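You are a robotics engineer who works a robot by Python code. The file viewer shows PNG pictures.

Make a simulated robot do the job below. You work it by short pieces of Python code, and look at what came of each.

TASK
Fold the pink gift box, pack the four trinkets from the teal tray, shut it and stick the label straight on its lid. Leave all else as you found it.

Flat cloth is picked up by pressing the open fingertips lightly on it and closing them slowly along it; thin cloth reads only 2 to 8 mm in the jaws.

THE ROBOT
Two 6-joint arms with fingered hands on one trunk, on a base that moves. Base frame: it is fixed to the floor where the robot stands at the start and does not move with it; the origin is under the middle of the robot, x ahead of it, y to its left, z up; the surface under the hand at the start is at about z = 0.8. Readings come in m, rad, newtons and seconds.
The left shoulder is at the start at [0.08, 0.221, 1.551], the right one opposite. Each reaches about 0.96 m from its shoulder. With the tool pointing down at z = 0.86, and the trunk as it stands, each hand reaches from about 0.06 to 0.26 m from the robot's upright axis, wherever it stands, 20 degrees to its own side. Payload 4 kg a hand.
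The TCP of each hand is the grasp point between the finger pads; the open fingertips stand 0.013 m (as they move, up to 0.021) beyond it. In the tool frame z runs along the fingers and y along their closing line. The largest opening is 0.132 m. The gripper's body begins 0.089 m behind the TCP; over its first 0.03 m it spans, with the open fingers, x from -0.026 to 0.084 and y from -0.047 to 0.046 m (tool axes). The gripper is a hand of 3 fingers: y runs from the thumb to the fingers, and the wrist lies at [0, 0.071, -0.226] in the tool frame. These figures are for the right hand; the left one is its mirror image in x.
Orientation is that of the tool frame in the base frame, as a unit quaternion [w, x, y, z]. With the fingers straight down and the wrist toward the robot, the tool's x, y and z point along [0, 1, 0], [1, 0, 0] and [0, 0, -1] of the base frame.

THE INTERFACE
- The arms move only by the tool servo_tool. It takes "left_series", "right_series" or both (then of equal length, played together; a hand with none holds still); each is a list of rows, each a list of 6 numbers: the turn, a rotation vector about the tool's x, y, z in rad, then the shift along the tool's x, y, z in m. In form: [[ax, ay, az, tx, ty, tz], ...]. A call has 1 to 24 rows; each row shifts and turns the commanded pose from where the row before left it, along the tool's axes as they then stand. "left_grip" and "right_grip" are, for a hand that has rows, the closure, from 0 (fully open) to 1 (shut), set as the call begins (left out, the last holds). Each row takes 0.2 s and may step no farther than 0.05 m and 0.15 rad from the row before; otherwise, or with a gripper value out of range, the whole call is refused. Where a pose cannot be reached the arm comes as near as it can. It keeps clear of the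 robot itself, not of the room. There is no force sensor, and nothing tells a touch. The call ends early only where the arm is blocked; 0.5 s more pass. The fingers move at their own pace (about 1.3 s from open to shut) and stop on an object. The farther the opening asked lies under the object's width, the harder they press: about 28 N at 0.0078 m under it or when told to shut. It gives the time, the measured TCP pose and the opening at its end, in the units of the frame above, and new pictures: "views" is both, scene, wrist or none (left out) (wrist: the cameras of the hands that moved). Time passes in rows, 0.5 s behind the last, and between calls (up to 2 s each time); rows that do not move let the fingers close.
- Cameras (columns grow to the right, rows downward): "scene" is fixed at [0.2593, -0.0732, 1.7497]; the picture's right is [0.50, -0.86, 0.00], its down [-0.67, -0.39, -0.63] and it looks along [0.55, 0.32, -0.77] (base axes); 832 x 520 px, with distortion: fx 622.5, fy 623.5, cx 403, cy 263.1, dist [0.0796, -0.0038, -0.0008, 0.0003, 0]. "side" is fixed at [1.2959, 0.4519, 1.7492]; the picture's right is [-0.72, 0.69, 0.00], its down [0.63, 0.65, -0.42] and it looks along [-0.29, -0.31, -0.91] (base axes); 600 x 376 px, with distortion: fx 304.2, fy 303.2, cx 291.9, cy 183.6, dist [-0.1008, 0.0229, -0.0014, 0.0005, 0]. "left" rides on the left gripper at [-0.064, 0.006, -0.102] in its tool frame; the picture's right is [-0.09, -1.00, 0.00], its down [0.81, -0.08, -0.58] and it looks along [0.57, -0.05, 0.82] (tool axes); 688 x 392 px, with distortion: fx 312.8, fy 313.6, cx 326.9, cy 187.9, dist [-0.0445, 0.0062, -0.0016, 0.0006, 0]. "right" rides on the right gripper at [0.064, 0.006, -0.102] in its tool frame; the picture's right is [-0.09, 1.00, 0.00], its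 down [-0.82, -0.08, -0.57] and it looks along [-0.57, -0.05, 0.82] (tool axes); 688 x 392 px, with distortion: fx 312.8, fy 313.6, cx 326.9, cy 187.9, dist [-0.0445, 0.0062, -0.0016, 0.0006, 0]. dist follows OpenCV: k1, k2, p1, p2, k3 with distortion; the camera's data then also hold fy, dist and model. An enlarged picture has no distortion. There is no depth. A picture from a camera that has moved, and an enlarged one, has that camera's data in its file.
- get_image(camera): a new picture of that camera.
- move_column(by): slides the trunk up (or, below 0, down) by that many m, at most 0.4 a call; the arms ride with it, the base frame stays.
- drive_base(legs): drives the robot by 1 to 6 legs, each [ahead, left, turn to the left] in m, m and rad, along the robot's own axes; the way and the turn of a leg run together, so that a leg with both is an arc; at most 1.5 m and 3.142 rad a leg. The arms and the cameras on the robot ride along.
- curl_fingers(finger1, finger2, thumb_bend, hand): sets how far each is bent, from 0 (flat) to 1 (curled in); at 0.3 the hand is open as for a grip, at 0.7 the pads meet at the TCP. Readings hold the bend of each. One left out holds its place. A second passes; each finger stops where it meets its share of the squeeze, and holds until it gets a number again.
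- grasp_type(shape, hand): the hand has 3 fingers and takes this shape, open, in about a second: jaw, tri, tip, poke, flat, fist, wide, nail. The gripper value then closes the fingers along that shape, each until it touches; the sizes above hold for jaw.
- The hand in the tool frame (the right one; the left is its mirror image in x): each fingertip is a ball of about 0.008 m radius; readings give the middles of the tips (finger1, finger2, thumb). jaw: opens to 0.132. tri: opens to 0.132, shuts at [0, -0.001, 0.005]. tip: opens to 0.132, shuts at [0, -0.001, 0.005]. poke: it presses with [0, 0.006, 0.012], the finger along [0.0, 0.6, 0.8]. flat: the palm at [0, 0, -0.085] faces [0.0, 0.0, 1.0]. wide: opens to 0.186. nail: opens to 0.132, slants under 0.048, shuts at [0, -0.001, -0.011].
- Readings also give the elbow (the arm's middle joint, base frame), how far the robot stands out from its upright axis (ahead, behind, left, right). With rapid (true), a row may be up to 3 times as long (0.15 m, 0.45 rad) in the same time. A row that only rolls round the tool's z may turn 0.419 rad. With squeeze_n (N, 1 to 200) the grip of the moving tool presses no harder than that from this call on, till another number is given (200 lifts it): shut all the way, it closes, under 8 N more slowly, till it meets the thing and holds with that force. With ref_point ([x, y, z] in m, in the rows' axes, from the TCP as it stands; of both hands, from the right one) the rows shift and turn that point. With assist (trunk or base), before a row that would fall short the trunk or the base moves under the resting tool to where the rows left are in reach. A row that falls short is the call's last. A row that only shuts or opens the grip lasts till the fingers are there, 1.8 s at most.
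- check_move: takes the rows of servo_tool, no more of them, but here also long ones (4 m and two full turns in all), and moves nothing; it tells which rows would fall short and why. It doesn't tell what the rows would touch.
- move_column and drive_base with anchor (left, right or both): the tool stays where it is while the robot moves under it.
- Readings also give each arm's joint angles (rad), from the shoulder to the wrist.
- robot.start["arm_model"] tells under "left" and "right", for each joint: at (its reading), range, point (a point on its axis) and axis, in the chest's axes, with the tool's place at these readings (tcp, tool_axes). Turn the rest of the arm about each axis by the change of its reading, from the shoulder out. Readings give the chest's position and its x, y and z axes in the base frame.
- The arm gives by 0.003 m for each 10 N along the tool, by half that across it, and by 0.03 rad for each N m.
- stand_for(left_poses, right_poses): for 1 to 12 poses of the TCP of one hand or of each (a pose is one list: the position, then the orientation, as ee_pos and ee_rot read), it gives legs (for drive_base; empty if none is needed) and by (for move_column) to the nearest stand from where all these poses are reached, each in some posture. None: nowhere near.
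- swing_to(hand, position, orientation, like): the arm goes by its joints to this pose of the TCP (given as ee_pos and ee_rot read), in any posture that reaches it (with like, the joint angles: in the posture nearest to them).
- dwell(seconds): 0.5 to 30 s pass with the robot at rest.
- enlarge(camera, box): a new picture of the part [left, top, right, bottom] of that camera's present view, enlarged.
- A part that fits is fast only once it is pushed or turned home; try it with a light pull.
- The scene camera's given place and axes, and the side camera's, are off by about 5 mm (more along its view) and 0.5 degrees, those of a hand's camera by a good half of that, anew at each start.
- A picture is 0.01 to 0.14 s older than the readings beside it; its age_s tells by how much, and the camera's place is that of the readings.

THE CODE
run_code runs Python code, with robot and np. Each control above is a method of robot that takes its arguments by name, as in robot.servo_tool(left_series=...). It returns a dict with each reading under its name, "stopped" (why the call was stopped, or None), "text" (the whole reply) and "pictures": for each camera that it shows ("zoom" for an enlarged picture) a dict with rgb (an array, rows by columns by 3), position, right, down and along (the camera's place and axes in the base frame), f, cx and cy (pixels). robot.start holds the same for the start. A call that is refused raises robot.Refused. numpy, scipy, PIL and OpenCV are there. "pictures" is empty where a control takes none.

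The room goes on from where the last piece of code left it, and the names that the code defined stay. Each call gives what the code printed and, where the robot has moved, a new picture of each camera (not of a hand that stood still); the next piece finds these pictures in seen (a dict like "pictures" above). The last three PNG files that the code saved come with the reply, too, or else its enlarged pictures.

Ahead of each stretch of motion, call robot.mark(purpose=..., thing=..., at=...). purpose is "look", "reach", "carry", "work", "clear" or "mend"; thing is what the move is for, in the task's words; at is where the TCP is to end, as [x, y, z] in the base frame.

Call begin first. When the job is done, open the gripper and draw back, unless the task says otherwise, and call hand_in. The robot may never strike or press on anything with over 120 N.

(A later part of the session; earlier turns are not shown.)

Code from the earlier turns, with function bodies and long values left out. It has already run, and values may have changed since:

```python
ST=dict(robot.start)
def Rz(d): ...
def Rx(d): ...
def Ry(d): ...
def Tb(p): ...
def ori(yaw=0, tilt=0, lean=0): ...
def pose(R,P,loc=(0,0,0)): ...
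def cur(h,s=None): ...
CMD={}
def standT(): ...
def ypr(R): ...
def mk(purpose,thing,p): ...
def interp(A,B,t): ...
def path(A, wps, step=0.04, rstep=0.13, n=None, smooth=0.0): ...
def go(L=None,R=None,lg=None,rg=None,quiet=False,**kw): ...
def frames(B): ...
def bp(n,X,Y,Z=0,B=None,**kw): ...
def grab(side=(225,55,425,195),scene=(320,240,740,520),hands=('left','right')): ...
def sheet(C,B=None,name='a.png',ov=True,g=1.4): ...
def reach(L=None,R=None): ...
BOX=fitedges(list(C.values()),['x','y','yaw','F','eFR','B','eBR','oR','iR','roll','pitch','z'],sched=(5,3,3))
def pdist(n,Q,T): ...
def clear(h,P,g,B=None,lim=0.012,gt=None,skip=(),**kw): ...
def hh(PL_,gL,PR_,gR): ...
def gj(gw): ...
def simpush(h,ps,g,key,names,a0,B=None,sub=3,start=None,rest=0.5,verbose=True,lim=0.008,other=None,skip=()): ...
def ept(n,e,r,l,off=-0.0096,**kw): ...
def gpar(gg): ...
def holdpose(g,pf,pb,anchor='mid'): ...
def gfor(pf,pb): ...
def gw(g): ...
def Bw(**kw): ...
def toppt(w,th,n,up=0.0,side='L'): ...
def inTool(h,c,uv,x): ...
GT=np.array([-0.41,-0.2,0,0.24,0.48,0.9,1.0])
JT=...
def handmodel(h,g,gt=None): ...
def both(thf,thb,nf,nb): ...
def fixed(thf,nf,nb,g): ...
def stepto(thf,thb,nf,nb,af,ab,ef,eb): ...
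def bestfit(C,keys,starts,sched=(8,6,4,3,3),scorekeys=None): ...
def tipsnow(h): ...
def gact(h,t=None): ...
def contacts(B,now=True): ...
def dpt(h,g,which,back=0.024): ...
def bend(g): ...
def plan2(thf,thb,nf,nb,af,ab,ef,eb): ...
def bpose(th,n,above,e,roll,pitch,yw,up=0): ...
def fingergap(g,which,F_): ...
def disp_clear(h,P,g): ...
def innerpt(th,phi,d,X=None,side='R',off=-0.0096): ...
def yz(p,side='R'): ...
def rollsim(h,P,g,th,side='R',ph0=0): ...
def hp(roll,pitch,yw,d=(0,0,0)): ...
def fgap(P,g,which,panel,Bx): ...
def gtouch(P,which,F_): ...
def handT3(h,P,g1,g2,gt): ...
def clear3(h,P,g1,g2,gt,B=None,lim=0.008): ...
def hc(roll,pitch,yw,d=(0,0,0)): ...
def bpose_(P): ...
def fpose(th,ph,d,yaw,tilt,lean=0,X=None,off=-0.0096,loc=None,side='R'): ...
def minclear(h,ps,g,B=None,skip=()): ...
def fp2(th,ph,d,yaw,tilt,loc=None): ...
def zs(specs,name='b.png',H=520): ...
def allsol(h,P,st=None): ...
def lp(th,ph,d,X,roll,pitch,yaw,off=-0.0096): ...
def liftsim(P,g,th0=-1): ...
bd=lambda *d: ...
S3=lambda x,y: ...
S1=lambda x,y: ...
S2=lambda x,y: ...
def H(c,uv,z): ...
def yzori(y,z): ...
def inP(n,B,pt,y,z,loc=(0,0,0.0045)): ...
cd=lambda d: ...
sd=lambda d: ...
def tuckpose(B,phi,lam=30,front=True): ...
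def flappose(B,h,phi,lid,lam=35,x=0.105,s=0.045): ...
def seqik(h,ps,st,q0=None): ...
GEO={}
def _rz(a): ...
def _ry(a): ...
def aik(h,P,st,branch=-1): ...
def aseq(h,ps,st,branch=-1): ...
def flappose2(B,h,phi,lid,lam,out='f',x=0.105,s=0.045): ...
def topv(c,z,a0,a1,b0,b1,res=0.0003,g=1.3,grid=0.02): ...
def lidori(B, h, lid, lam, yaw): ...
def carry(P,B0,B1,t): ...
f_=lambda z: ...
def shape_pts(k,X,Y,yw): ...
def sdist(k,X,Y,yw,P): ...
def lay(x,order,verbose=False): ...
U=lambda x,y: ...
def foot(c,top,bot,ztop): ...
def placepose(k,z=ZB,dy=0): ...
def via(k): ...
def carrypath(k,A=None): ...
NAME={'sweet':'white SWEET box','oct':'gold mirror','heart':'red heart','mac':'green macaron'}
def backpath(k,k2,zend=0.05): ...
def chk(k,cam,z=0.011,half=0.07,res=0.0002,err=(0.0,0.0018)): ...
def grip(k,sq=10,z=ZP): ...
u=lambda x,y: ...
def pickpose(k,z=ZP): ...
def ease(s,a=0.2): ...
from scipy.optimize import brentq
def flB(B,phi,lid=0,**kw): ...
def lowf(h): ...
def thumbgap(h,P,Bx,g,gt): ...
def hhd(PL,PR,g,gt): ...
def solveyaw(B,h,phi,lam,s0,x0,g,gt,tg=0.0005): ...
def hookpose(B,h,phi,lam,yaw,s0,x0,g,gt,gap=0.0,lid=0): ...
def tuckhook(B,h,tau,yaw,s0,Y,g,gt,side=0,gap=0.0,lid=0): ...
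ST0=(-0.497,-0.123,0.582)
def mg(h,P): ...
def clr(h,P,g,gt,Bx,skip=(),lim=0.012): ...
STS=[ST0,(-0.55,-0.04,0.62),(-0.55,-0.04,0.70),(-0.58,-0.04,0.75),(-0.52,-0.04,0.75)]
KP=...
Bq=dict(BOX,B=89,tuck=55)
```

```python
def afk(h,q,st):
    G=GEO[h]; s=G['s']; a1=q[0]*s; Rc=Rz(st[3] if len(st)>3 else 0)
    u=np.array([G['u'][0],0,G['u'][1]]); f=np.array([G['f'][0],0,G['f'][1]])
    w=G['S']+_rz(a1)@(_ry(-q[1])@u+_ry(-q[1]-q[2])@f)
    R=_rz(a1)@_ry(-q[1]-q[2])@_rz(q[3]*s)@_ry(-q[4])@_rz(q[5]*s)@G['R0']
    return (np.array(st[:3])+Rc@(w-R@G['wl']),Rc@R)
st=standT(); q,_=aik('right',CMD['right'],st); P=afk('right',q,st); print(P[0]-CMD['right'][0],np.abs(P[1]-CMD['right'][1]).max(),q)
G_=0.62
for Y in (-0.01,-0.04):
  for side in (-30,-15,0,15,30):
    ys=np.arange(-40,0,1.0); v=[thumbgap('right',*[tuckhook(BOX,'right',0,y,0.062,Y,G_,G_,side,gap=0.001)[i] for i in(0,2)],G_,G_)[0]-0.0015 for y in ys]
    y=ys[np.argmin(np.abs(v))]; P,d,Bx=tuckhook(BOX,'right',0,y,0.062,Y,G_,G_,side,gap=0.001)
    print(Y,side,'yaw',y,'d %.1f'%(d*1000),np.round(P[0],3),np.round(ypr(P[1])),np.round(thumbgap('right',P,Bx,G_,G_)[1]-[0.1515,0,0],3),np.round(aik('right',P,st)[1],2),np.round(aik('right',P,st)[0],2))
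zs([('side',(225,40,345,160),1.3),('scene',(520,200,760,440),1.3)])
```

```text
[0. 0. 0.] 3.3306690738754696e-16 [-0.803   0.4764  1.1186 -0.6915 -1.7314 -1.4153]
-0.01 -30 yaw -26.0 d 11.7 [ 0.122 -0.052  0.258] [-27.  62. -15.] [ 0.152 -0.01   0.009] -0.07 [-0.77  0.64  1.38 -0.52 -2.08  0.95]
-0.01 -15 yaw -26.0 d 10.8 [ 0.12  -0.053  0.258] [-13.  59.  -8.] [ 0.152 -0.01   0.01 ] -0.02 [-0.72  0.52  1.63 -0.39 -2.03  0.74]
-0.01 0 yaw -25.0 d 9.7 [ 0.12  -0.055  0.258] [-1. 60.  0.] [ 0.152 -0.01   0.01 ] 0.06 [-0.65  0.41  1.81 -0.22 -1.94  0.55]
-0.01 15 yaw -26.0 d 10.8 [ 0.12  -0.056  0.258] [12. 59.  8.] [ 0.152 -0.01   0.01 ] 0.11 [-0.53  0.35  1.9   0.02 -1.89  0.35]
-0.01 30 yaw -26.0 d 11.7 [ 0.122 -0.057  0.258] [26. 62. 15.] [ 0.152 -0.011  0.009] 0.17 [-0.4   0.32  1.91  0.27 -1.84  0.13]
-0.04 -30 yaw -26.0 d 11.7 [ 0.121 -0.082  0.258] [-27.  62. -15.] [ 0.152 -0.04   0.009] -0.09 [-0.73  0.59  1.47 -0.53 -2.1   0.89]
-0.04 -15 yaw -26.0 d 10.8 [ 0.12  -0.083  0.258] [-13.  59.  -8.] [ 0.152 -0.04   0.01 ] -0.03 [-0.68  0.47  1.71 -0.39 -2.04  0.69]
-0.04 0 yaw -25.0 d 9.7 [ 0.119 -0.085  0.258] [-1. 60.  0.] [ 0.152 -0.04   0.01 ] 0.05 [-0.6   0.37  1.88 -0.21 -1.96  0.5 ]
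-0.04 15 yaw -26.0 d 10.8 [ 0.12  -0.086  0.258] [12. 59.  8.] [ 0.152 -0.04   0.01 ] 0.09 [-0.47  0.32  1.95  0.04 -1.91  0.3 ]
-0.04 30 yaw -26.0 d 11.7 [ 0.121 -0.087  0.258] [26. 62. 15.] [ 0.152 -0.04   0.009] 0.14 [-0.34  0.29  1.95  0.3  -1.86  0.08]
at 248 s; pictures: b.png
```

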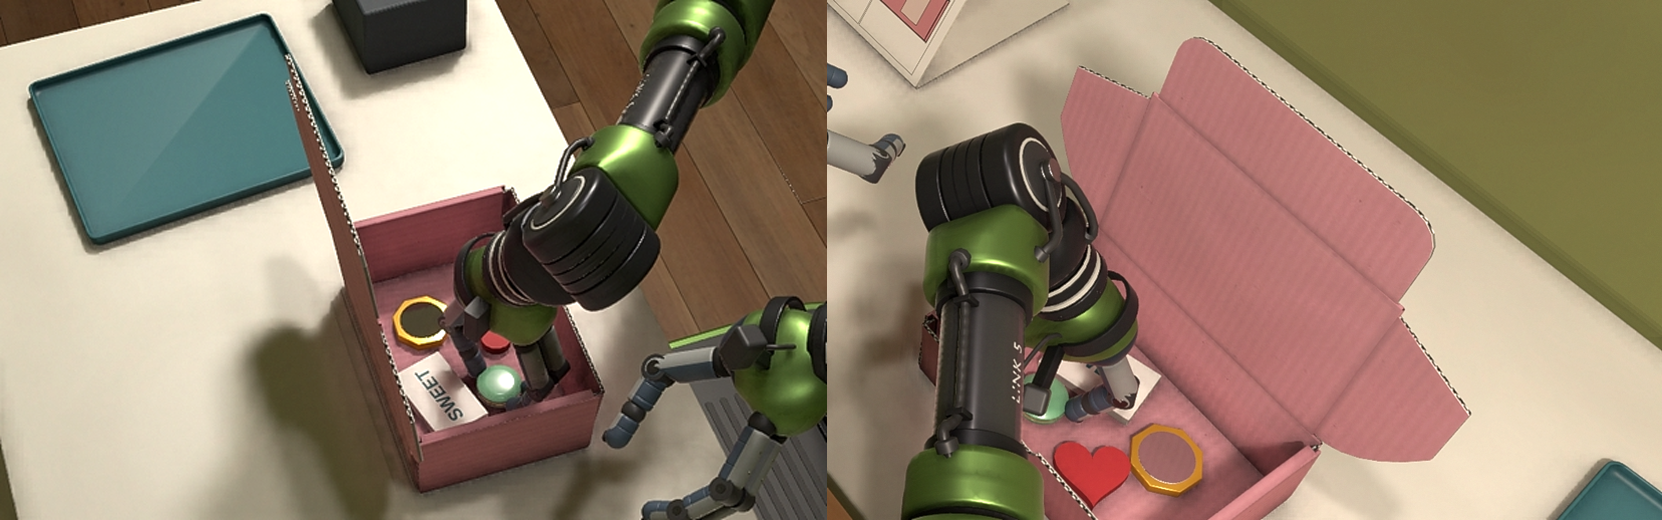

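```python
def jpath(h,A,B_,st,n=12):
    qa,qb=aik(h,A,st)[0],aik(h,B_,st)[0]; return [afk(h,qa+(qb-qa)*k/n,st) for k in range(1,n+1)]
G_=0.55
Ph,d,Bx=tuckhook(BOX,'right',0,-21,0.063,-0.005,G_,G_,0,gap=0.001)
pre=(Ph[0]+[-0.045,0,0.004],ori(-0.6,70))
up=[placepose('mac',0.04)]
A1=(placepose('mac',0.105)[0]+[0.004,-0.008,0],ori(122,-4))
for name,mid in(('joint',jpath('right',A1,pre,st)),('slerp',[interp(A1,pre,k/12) for k in range(1,13)])):
    ps=path(up[0],[A1]+mid,step=0.042,rstep=0.145,smooth=0.6)
    m,Q=aseq('right',ps,st); print(name,len(ps),round(m,2),minclear('right',ps[:4],0.6),minclear('right',ps[3:],0.2),min(int(hh(CMD['left'],gj(0.6),p,0.2).split()[-1]) for p in ps))
    print(np.round([p[0] for p in ps[::2]],3)); print(np.round(Q[::2],2))
```

```text
joint 19 0.08 {} {'lid': (10.5, 'f2tip', 8), 'tuck': (1.9, 'f2tip', 11), 'flL': (14.6, 'f2tip', 7)} 72
[[ 0.001 -0.011  0.079]
 [ 0.014 -0.003  0.109]
 [ 0.03   0.01   0.12 ]
 [ 0.047  0.019  0.137]
 [ 0.061  0.021  0.157]
 [ 0.073  0.017  0.18 ]
 [ 0.08   0.007  0.203]
 [ 0.084 -0.009  0.224]
 [ 0.082 -0.028  0.243]
 [ 0.076 -0.05   0.257]]
[[-0.81  0.48  1.29 -0.76 -1.88 -1.53]
 [-0.81  0.48  1.39 -0.77 -1.93 -1.41]
 [-0.8   0.45  1.46 -0.72 -1.91 -1.16]
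 [-0.8   0.42  1.53 -0.67 -1.9  -0.9 ]
 [-0.79  0.39  1.6  -0.62 -1.88 -0.65]
 [-0.78  0.36  1.67 -0.57 -1.86 -0.4 ]
 [-0.78  0.33  1.74 -0.52 -1.85 -0.15]
 [-0.77  0.31  1.81 -0.47 -1.83  0.11]
 [-0.77  0.28  1.88 -0.42 -1.81  0.36]
 [-0.76  0.25  1.95 -0.37 -1.8   0.62]]
slerp 18 -0.07 {} {'tuck': (15.3, 'f2tip', 12)} 73
[[ 0.001 -0.011  0.081]
 [ 0.009 -0.017  0.118]
 [ 0.018 -0.022  0.137]
 [ 0.027 -0.026  0.155]
 [ 0.036 -0.03   0.174]
 [ 0.045 -0.035  0.192]
 [ 0.054 -0.039  0.211]
 [ 0.063 -0.043  0.229]
 [ 0.072 -0.048  0.248]]
[[-0.81  0.48  1.3  -0.76 -1.89 -1.53]
 [-0.78  0.46  1.44 -0.76 -1.99 -1.43]
 [-0.75  0.42  1.57 -0.68 -2.04 -1.21]
 [-0.72  0.38  1.69 -0.59 -2.07 -0.96]
 [-0.7   0.34  1.78 -0.5  -2.08 -0.69]
 [-0.7   0.3   1.86 -0.43 -2.05 -0.4 ]
 [-0.7   0.27  1.92 -0.37 -2.   -0.11]
 [-0.72  0.25  1.95 -0.35 -1.92  0.18]
 [-0.75  0.24  1.96 -0.35 -1.84  0.47]]
at 248 s; pictures: none, as the robot has not moved
```

```python
pre=(Ph[0]+[-0.055,0,0.002],ori(-0.6,74))
A1=(placepose('mac',0.10)[0]+[0.004,-0.008,0],ori(122,-4))
J=jpath('right',A1,pre,st); mid=[(interp(A1,pre,(k+1)/12)[0]*0.7+0.3*p[0],p[1]) for k,p in enumerate(J)]
ps=path(up[0],[A1]+mid,step=0.042,rstep=0.145,smooth=0.6)
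m,Q=aseq('right',ps,st); print(len(ps),round(m,2),minclear('right',ps[:5],0.6),minclear('right',ps[2:],0.2),minclear('right',ps[3:],0.2),min(int(hh(CMD['left'],gj(0.6),p,0.2).split()[-1]) for p in ps))
print(np.round([p[0] for p in ps],3)); print(np.round(Q[::2],2)); print(reach(None,[CMD['right']]+up+ps))
```

```text
19 0.07 {} {} {} 71
[[ 0.001 -0.012  0.079]
 [ 0.005 -0.014  0.102]
 [ 0.01  -0.013  0.11 ]
 [ 0.015 -0.012  0.118]
 [ 0.02  -0.012  0.126]
 [ 0.025 -0.012  0.134]
 [ 0.029 -0.012  0.143]
 [ 0.034 -0.013  0.153]
 [ 0.038 -0.014  0.162]
 [ 0.043 -0.016  0.172]
 [ 0.047 -0.018  0.181]
 [ 0.05  -0.021  0.191]
 [ 0.054 -0.024  0.201]
 [ 0.057 -0.028  0.21 ]
 [ 0.059 -0.032  0.22 ]
 [ 0.062 -0.036  0.229]
 [ 0.063 -0.04   0.238]
 [ 0.065 -0.045  0.247]
 [ 0.066 -0.05   0.255]]
[[-0.81  0.48  1.29 -0.76 -1.88 -1.53]
 [-0.8   0.44  1.45 -0.78 -1.93 -1.41]
 [-0.79  0.38  1.58 -0.74 -1.93 -1.18]
 [-0.79  0.32  1.69 -0.69 -1.91 -0.94]
 [-0.78  0.27  1.77 -0.65 -1.89 -0.68]
 [-0.78  0.23  1.84 -0.6  -1.86 -0.42]
 [-0.78  0.21  1.89 -0.55 -1.82 -0.15]
 [-0.79  0.19  1.92 -0.51 -1.79  0.12]
 [-0.79  0.19  1.95 -0.46 -1.75  0.39]
 [-0.79  0.2   1.97 -0.42 -1.72  0.65]]
every row is in reach
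at 248 s; pictures: scene, side
```

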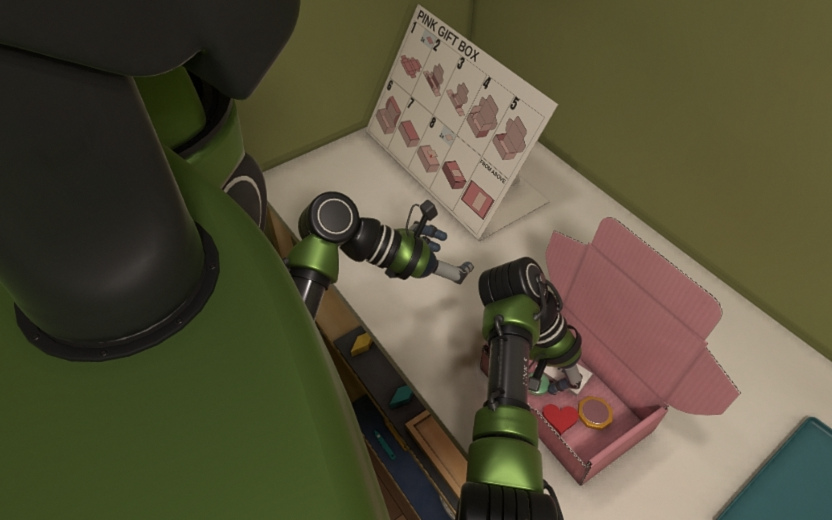

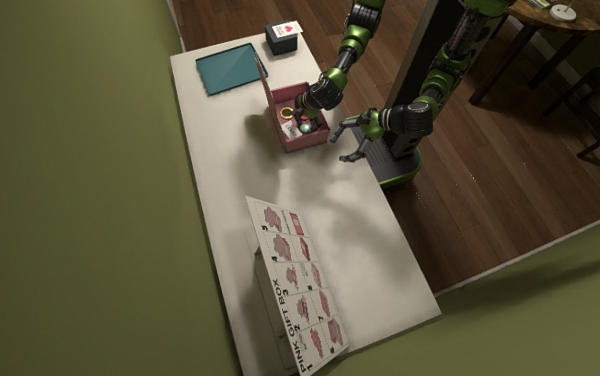

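```python
mk('clear',NAME['mac'],ps[0][0])
go(None,[CMD['right']]+up+ps[:1],rg=0.62,quiet=True)
mk('reach','pink gift box: tuck flap of the lid',Ph[0])
go(None,ps[1:],rg=0.2,squeeze_n=20)
C=grab(side=(215,35,415,185),scene=(460,190,800,500),hands=('right',))
BOX=bestfit(C,['x','y','yaw','B','F','lid','tuck','flL','flR'],[{}]); sheet(C,BOX)
```

```text
NOTE ["right joints allow a turn about the tool's z of: [0.175, -1.571]"]
NOTE ["right joints allow a turn about the tool's z of: [1.92, -3.84]"]
right [ 0.0686 -0.0503  0.253 ] yaw,tilt,lean [-0.6 73.8 -0.1] gap 0.1053  err(mm) [ 2.2 -0.7 -2. ] rot [-0.1  0.2 -0. ]
   tips [[0.0903, -0.0384, 0.3108], [0.0902, -0.0623, 0.3104], [0.0549, -0.0504, 0.1936]] q [-0.794  0.192  1.988 -0.421 -1.733  0.646]
t 255.5 stand [-0.497 -0.122  0.582  0.164] stopped None
{'x': 0.0191, 'y': -0.0436, 'yaw': -0.7, 'B': 83.9, 'F': 85.6, 'lid': 2.0, 'tuck': -4.2, 'flL': -1.4, 'flR': 0.3} n [889, 541, 173] med 0.83
at 256 s; pictures: scene, right, side, a.png
```

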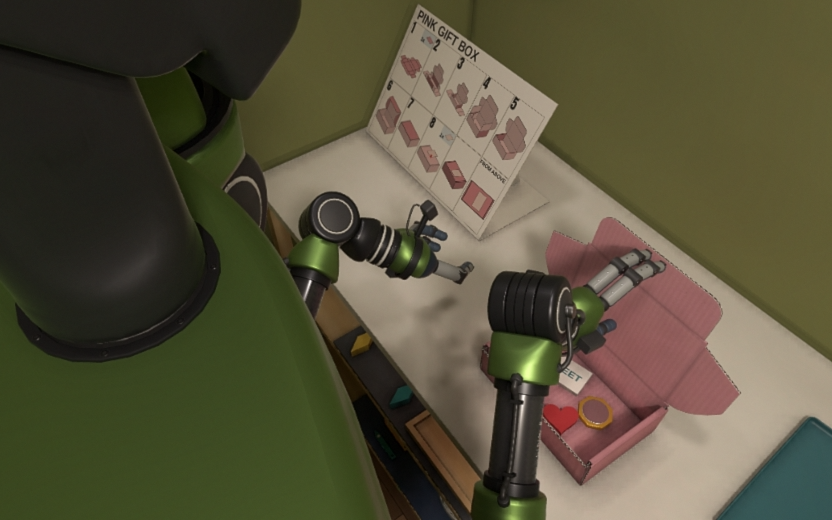

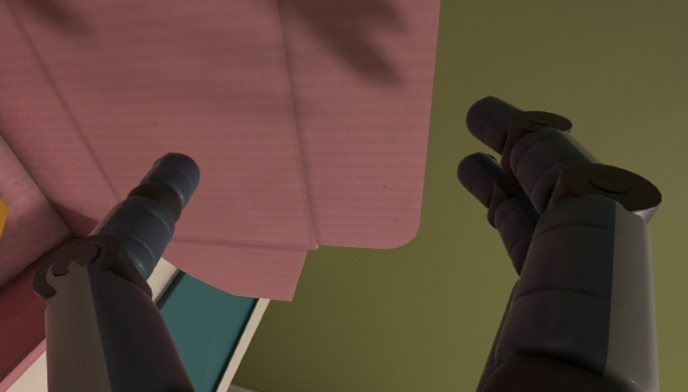

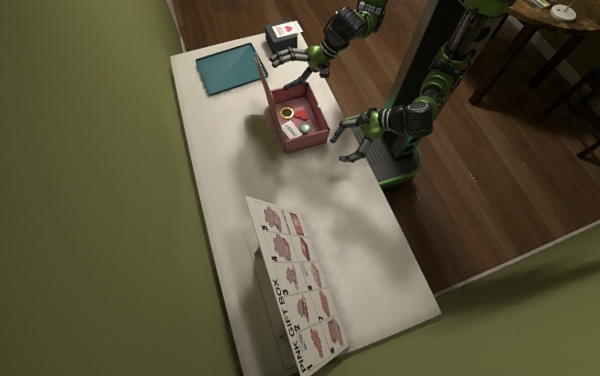

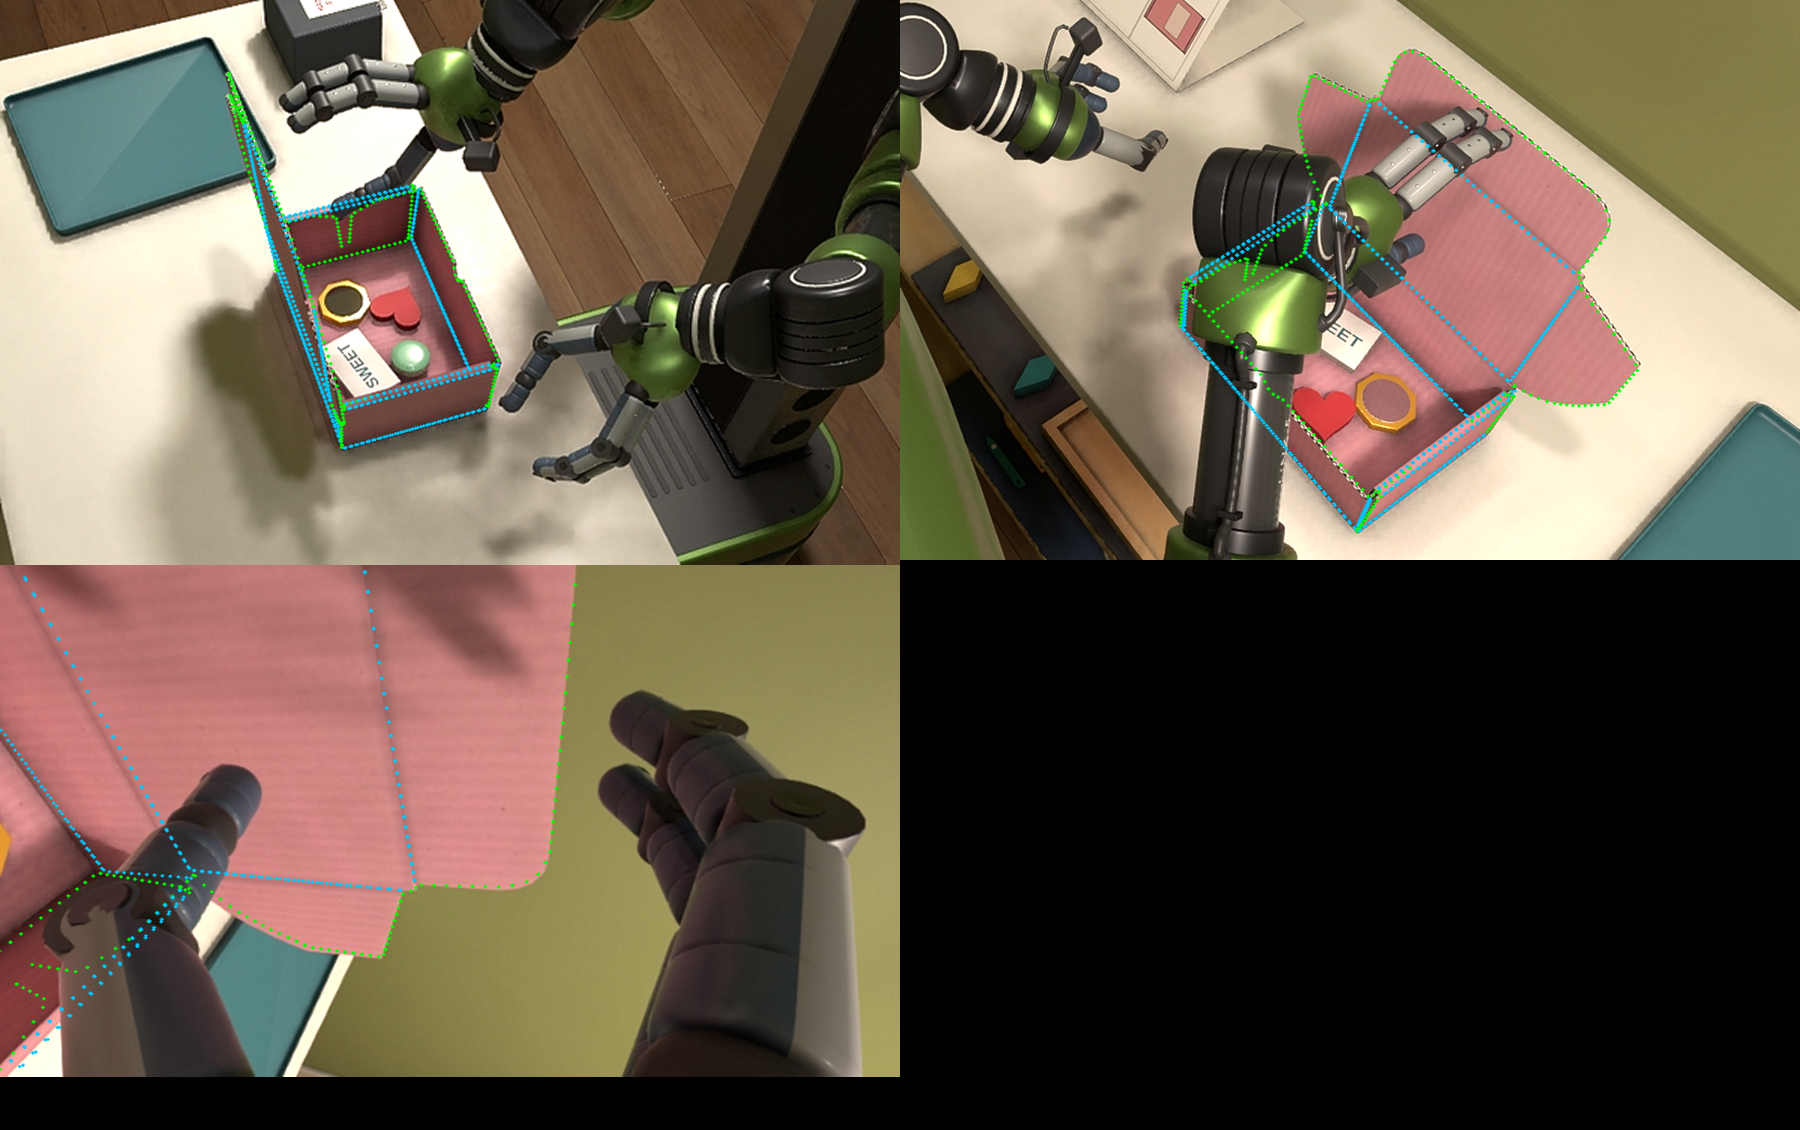

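```python
BOX.update(lid=0,tuck=0,flL=0,flR=0); BOX=bestfit(C,['x','y','yaw','B','F'],[{}])
G_=0.55; YT=-0.005
def tuckpose(tau,s0,ycap=21,gap=0.0,tg=0.0003):
    f=lambda y: thumbgap('right',*[tuckhook(BOX,'right',tau,y,s0,YT,G_,G_,0,gap=gap)[i] for i in(0,2)],G_,G_)[0]-tg
    y=ycap if f(ycap)>0 else brentq(f,-35,ycap,xtol=0.05)
    return tuckhook(BOX,'right',tau,y,s0,YT,G_,G_,0,gap=gap)+(y,)
Ph,d,Bx,y=tuckpose(0,0.063,gap=0.0012,tg=0.0012); print('hook',np.round(Ph[0],4),y)
arc=[]
for tau in np.arange(4,121,7.25):
    s0=np.interp(tau,[0,45,90,120],[0.062,0.057,0.055,0.053]); ycap=np.interp(tau,[0,50,80,120],[17,17,22,24])
    P,d,Bx,y=tuckpose(tau,s0,ycap); arc.append(P)
    print('%.0f yaw %.0f d %.1f'%(tau,y,d*1000),np.round(P[0],4),clr('right',P,G_,G_,Bx,lim=0.004),'%.2f'%aik('right',P,st)[1])
app=path(CMD['right'],[(Ph[0]+[-0.012,0,0.001],Ph[1]),Ph],step=0.022)
print(len(app),minclear('right',app,0.2),reach(None,app+arc))
```

```text
{'x': 0.0192, 'y': -0.0436, 'yaw': -0.8, 'B': 84.8, 'F': 85.6} n [891, 544, 170] med 0.91
hook [ 0.1196 -0.05    0.2536] -22.303838440786308
4 yaw -18 d 11.2 [ 0.1177 -0.0499  0.2523] {'lid': 'thtip 0.3', 'tuck': 'f1dist -0.0'} 0.21
11 yaw -12 d 11.4 [ 0.1136 -0.0499  0.2519] {'lid': 'thtip 0.3', 'tuck': 'f1dist 0.0'} 0.32
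18 yaw -6 d 11.5 [ 0.1095 -0.0498  0.2509] {'lid': 'thtip 0.3', 'tuck': 'f1dist 0.0'} 0.44
26 yaw -0 d 11.4 [ 0.1054 -0.0498  0.2493] {'lid': 'thtip 0.3', 'tuck': 'f1dist 0.0'} 0.56
33 yaw 5 d 11.3 [ 0.1014 -0.0497  0.2471] {'lid': 'thtip 0.3', 'tuck': 'f1dist 0.0'} 0.67
40 yaw 11 d 11.0 [ 0.0976 -0.0497  0.2443] {'lid': 'thtip 0.3', 'tuck': 'f2dist 0.0'} 0.76
48 yaw 16 d 10.6 [ 0.0939 -0.0496  0.241 ] {'lid': 'thtip 0.3', 'tuck': 'f1dist -0.0'} 0.80
55 yaw 18 d 8.5 [ 0.0875 -0.0495  0.2359] {'tuck': 'f1dist -0.0'} 0.82
62 yaw 19 d 6.3 [ 0.0813 -0.0494  0.2295] {'tuck': 'f1dist 0.0'} 0.84
69 yaw 20 d 4.6 [ 0.0764 -0.0494  0.2227] {'tuck': 'f2dist -0.0'} 0.86
76 yaw 21 d 2.9 [ 0.0727 -0.0493  0.2152] {'tuck': 'f1dist -0.0'} 0.88
84 yaw 22 d 1.1 [ 0.0699 -0.0493  0.207 ] {'tuck': 'f1dist 0.0'} 0.91
91 yaw 23 d -0.0 [ 0.0682 -0.0493  0.1992] {'tuck': 'f1tip -0.0'} 0.94
98 yaw 23 d -0.0 [ 0.0678 -0.0493  0.1923] {'tuck': 'f1tip -0.0'} 0.96
106 yaw 23 d 0.0 [ 0.0682 -0.0493  0.1855] {'tuck': 'f1tip -0.0'} 0.99
113 yaw 24 d 0.0 [ 0.0694 -0.0493  0.1788] {'tuck': 'f1tip 0.0'} 1.01
120 yaw 24 d 0.0 [ 0.0715 -0.0493  0.1723] {'tuck': 'f1tip 0.0'} 1.01
3 {'tuck': (8.8, 'f1dist', 1), 'lid': (10.0, 'thtip', 2)} every row is in reach
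at 256 s; pictures: scene, side
```

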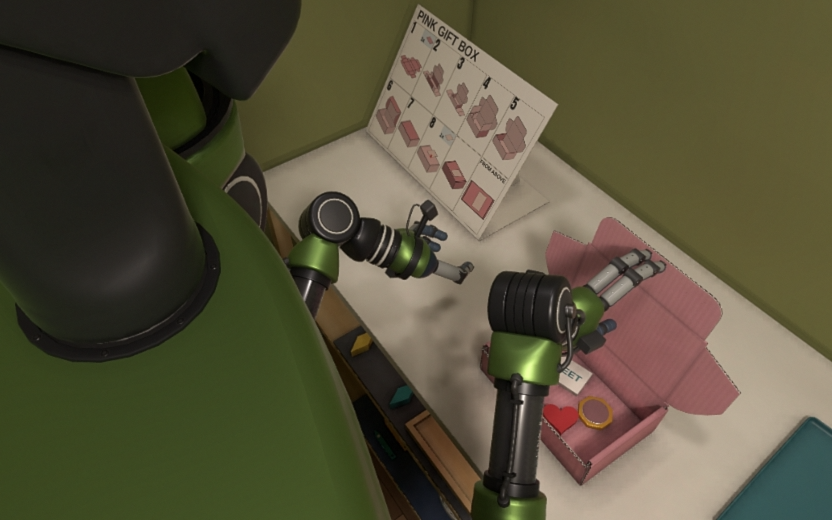

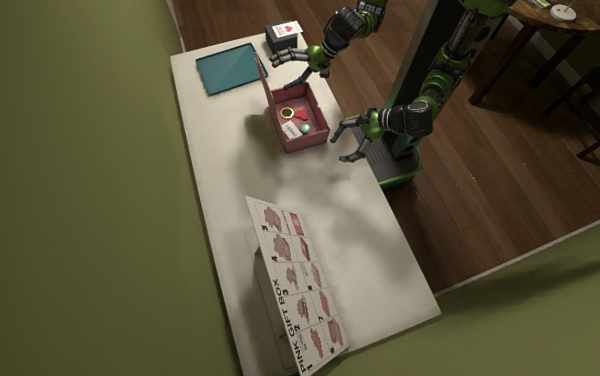

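```python
off=np.array([-0.001,0,0.0013]); O=lambda ps:[(p+off,R) for p,R in ps]
go(None,O(app),quiet=True)
go(None,O([Ph]),rg=G_)
print(clr('right',cur('right'),G_,G_,BOX))
zs([('side',(240,35,330,105),1.3),('right',(100,0,688,392),1.5)])
```

```text
NOTE ["right joints allow a turn about the tool's z of: [2.269, -3.665]"]
NOTE ["right joints allow a turn about the tool's z of: [2.269, -3.665]"]
right [ 0.1187 -0.0499  0.2531] yaw,tilt,lean [-0.7 62.8  0. ] gap 0.0594  err(mm) [ 0.   0.1 -1.8] rot [ 0.  -0.3  0.1]
   tips [[0.1403, -0.0376, 0.2848], [0.1401, -0.062, 0.2842], [0.1047, -0.0499, 0.2168]] q [-0.674  0.377  1.836 -0.264 -1.89   0.569]
t 258.3 stand [-0.496 -0.122  0.582  0.164] stopped None
{'lid': 'thtip 1.9', 'tuck': 'f1dist -0.1'}
at 258 s; pictures: scene, right, side, b.png
```

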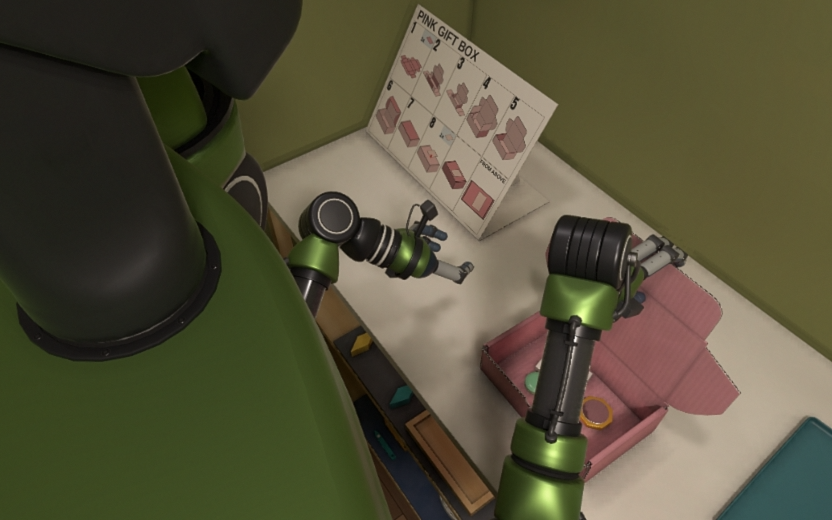

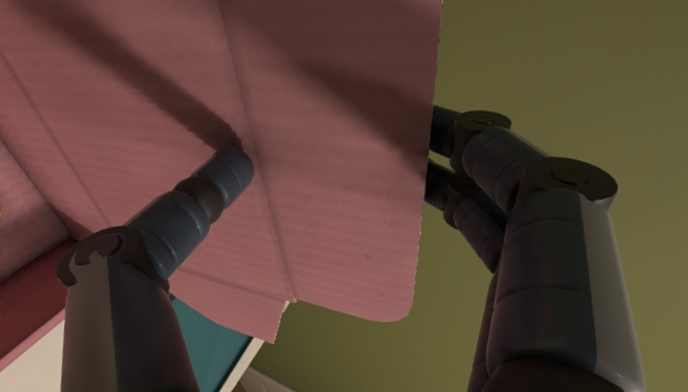

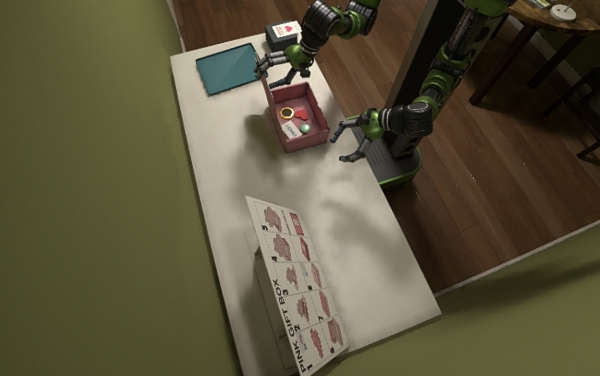

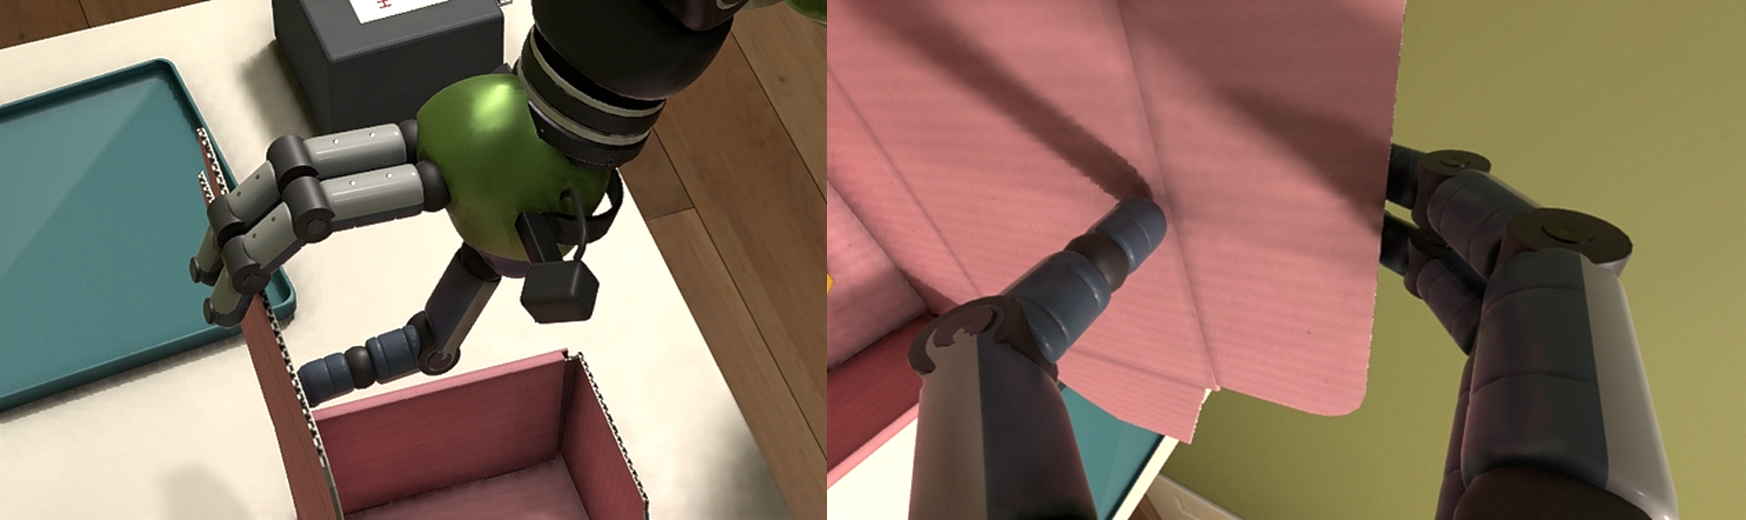

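```python
mk('work','pink gift box: tuck flap of the lid',arc[-1][0])
go(None,O(arc[:8]))
C=grab(side=(215,35,415,185),scene=(460,190,800,500),hands=('right',))
Bn=bestfit(C,['x','y','yaw','B','lid','tuck'],[dict(tuck=55),dict(tuck=45,lid=5)]); sheet(C,Bn)
```

```text
NOTE ["right joints allow a turn about the tool's z of: [4.189, -3.491]"]
right [ 0.0859 -0.0493  0.2424] yaw,tilt,lean [ -0.6 102.7   0.2] gap 0.0624  err(mm) [-0.6  0.3  5.2] rot [ 0.2 -0.1  0.1]
   tips [[0.082, -0.0371, 0.2824], [0.0823, -0.061, 0.2819], [0.0985, -0.0495, 0.2056]] q [-0.834  0.058  1.772 -0.845 -1.105  0.955]
t 260.5 stand [-0.498 -0.123  0.582  0.164] stopped None
{'x': 0.0085, 'y': -0.0446, 'yaw': -1.1, 'B': 83.2, 'lid': 0.7, 'tuck': 42.2} n [545, 467, 112] med 1.26
at 260 s; pictures: scene, right, side, a.png
```

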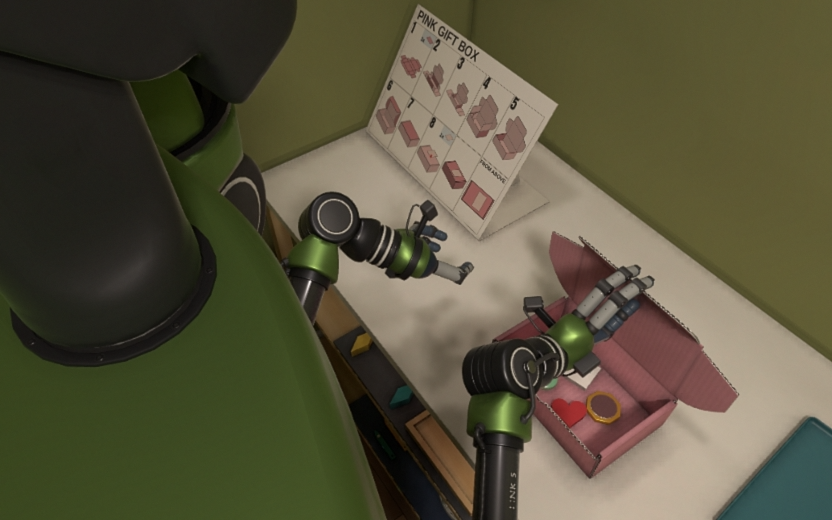

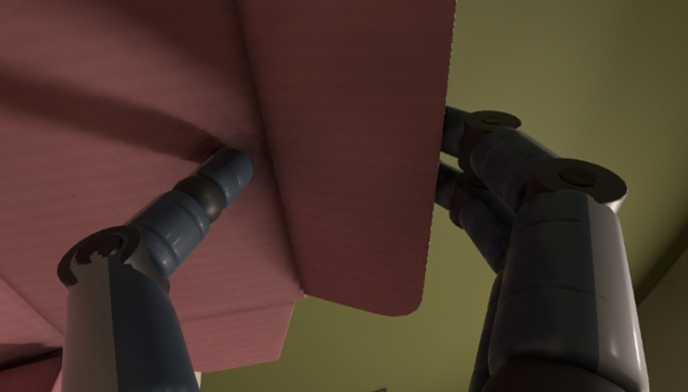

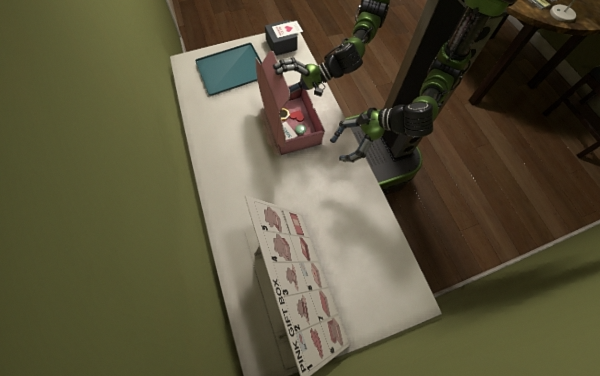

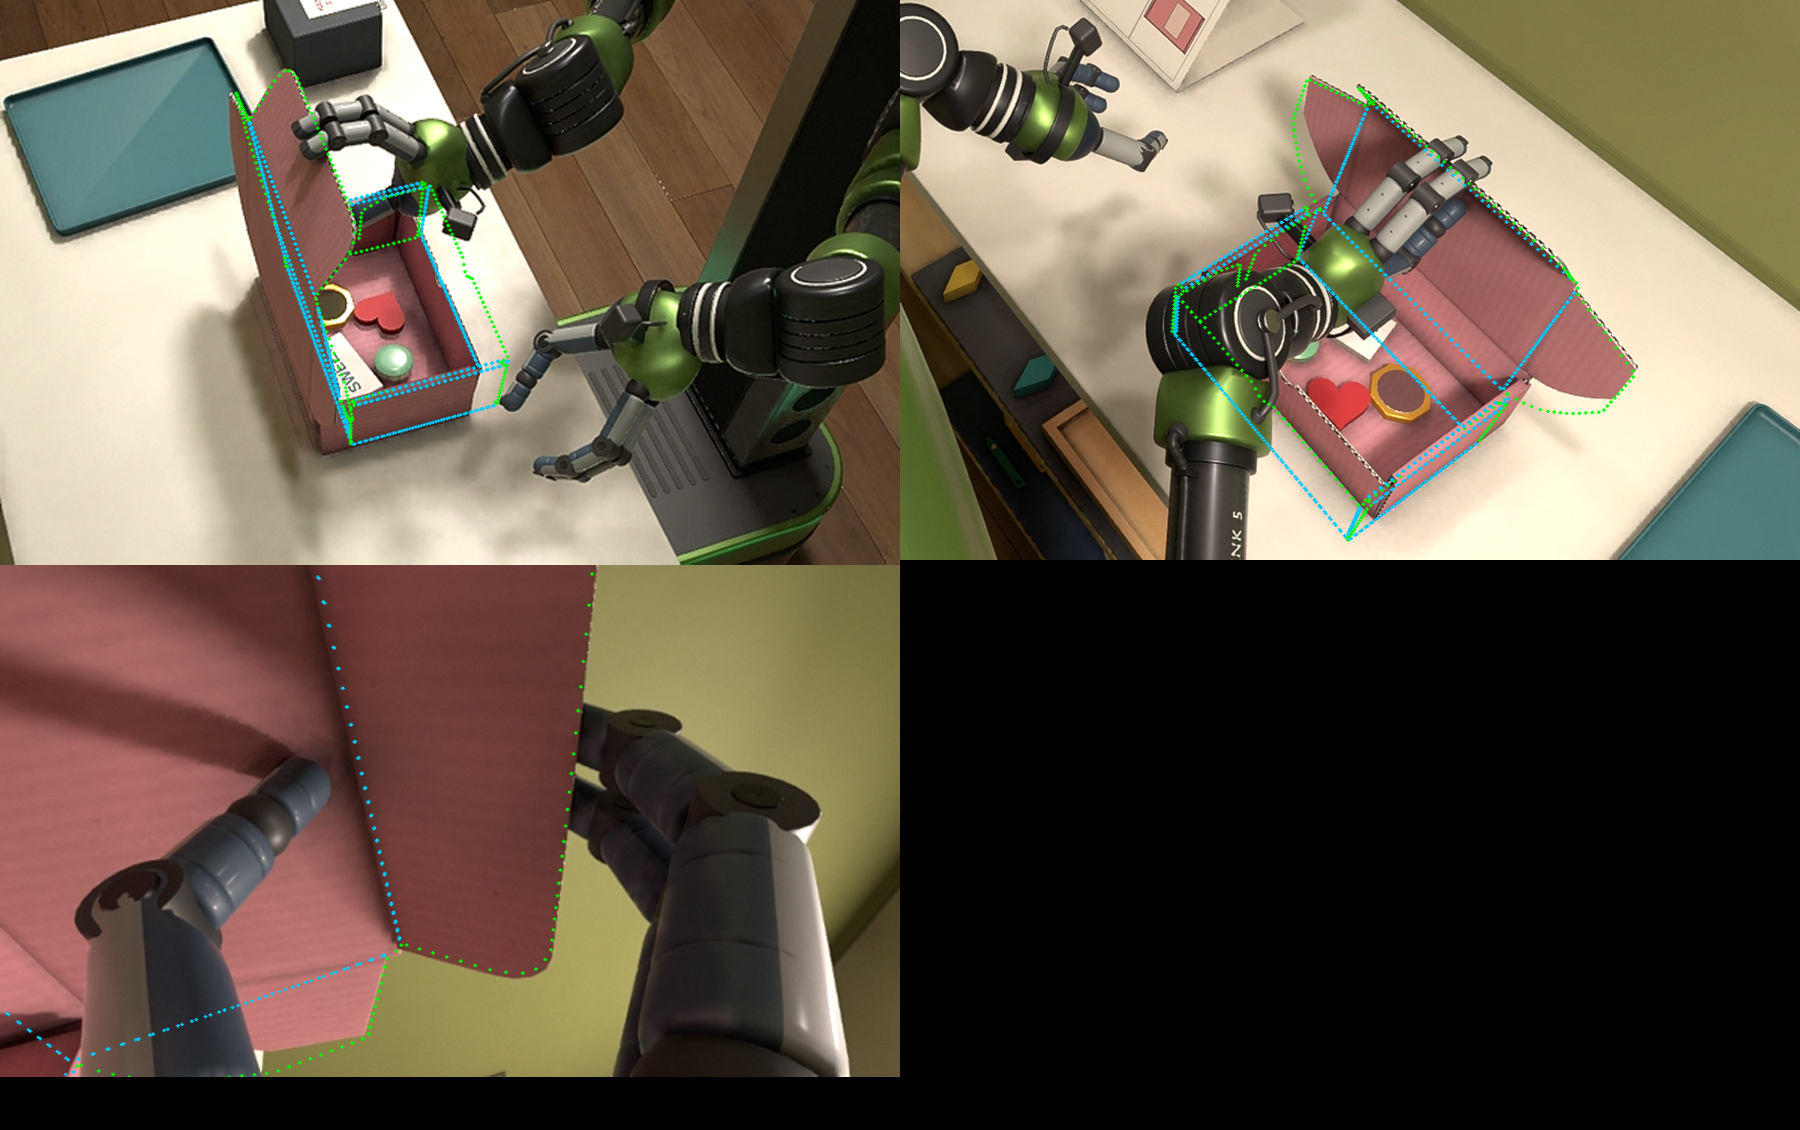

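```python
Bn=bestfit(C,['x','y','yaw','B','lid','tuck','pitch'],[dict(x=x,B=b,lid=l,tuck=t) for x,b,l,t in((0.036,90,3,35),(0.034,88,6,32),(0.04,90,6,30))]); sheet(C,Bn)
print(clr('right',cur('right'),G_-0.02,G_,Bn)); print(ST['right_bend'],ST['right_fingertips'])
```

```text
{'x': 0.039, 'y': -0.0446, 'yaw': -1.2, 'B': 82.6, 'lid': 14.2, 'tuck': 28.5, 'pitch': -0.5} n [739, 691, 136] med 0.83
{'lid': 'thtip 3.7', 'tuck': 'f2dist -4.6'}
[0.51, 0.51, 0.52] [[0.0123, 0.0399, 0.0049], [-0.0116, 0.0393, 0.0053], [-0.0002, -0.0387, 0.0042]]
at 260 s; pictures: a.png
```

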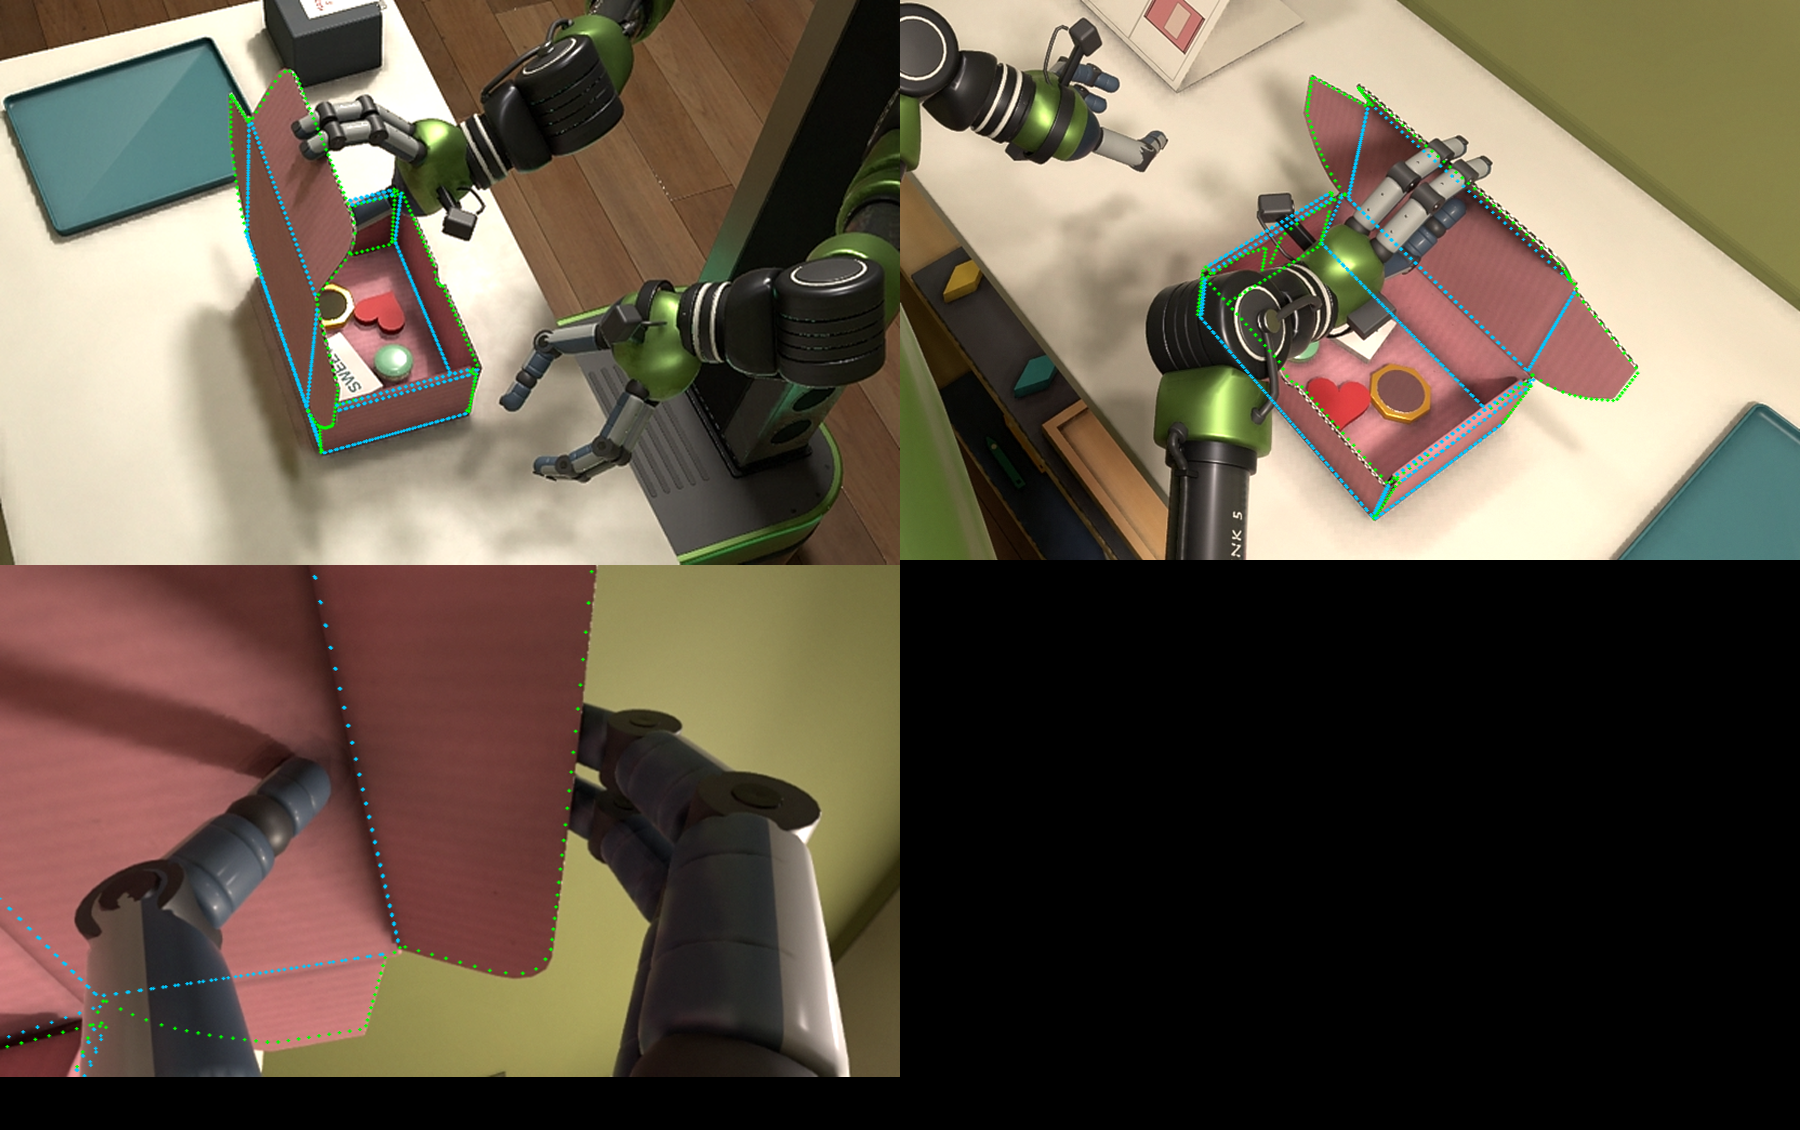

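```python
def camtcp(c,h):
    sx=1 if h=='right' else -1
    A=np.array([[-0.09,1.0*sx,0],[-0.82*sx,-0.08,-0.57],[-0.57*sx,-0.05,0.82]])
    return Tb(c['position'])
r=robot.get_image(camera='right'); c=r['pictures']['right']; print(list(r.keys())[:12],c.get('age_s'))
p,R=cur('right'); print('cam from readings',p+R@[0.064,0.006,-0.102],'cam now',Tb(c['position']))
zs([('side',(255,45,305,85),1.5),('scene',(600,240,700,330),1.3),('side',(255,110,335,165),1.5),('scene',(640,340,750,440),1.5)])
```

```text
['stopped', 'text', 'taken', 'pictures'] 0.098
cam from readings [-0.0142  0.0159  0.2261] cam now [-0.0145  0.0166  0.2259]
at 260 s; pictures: b.png
```

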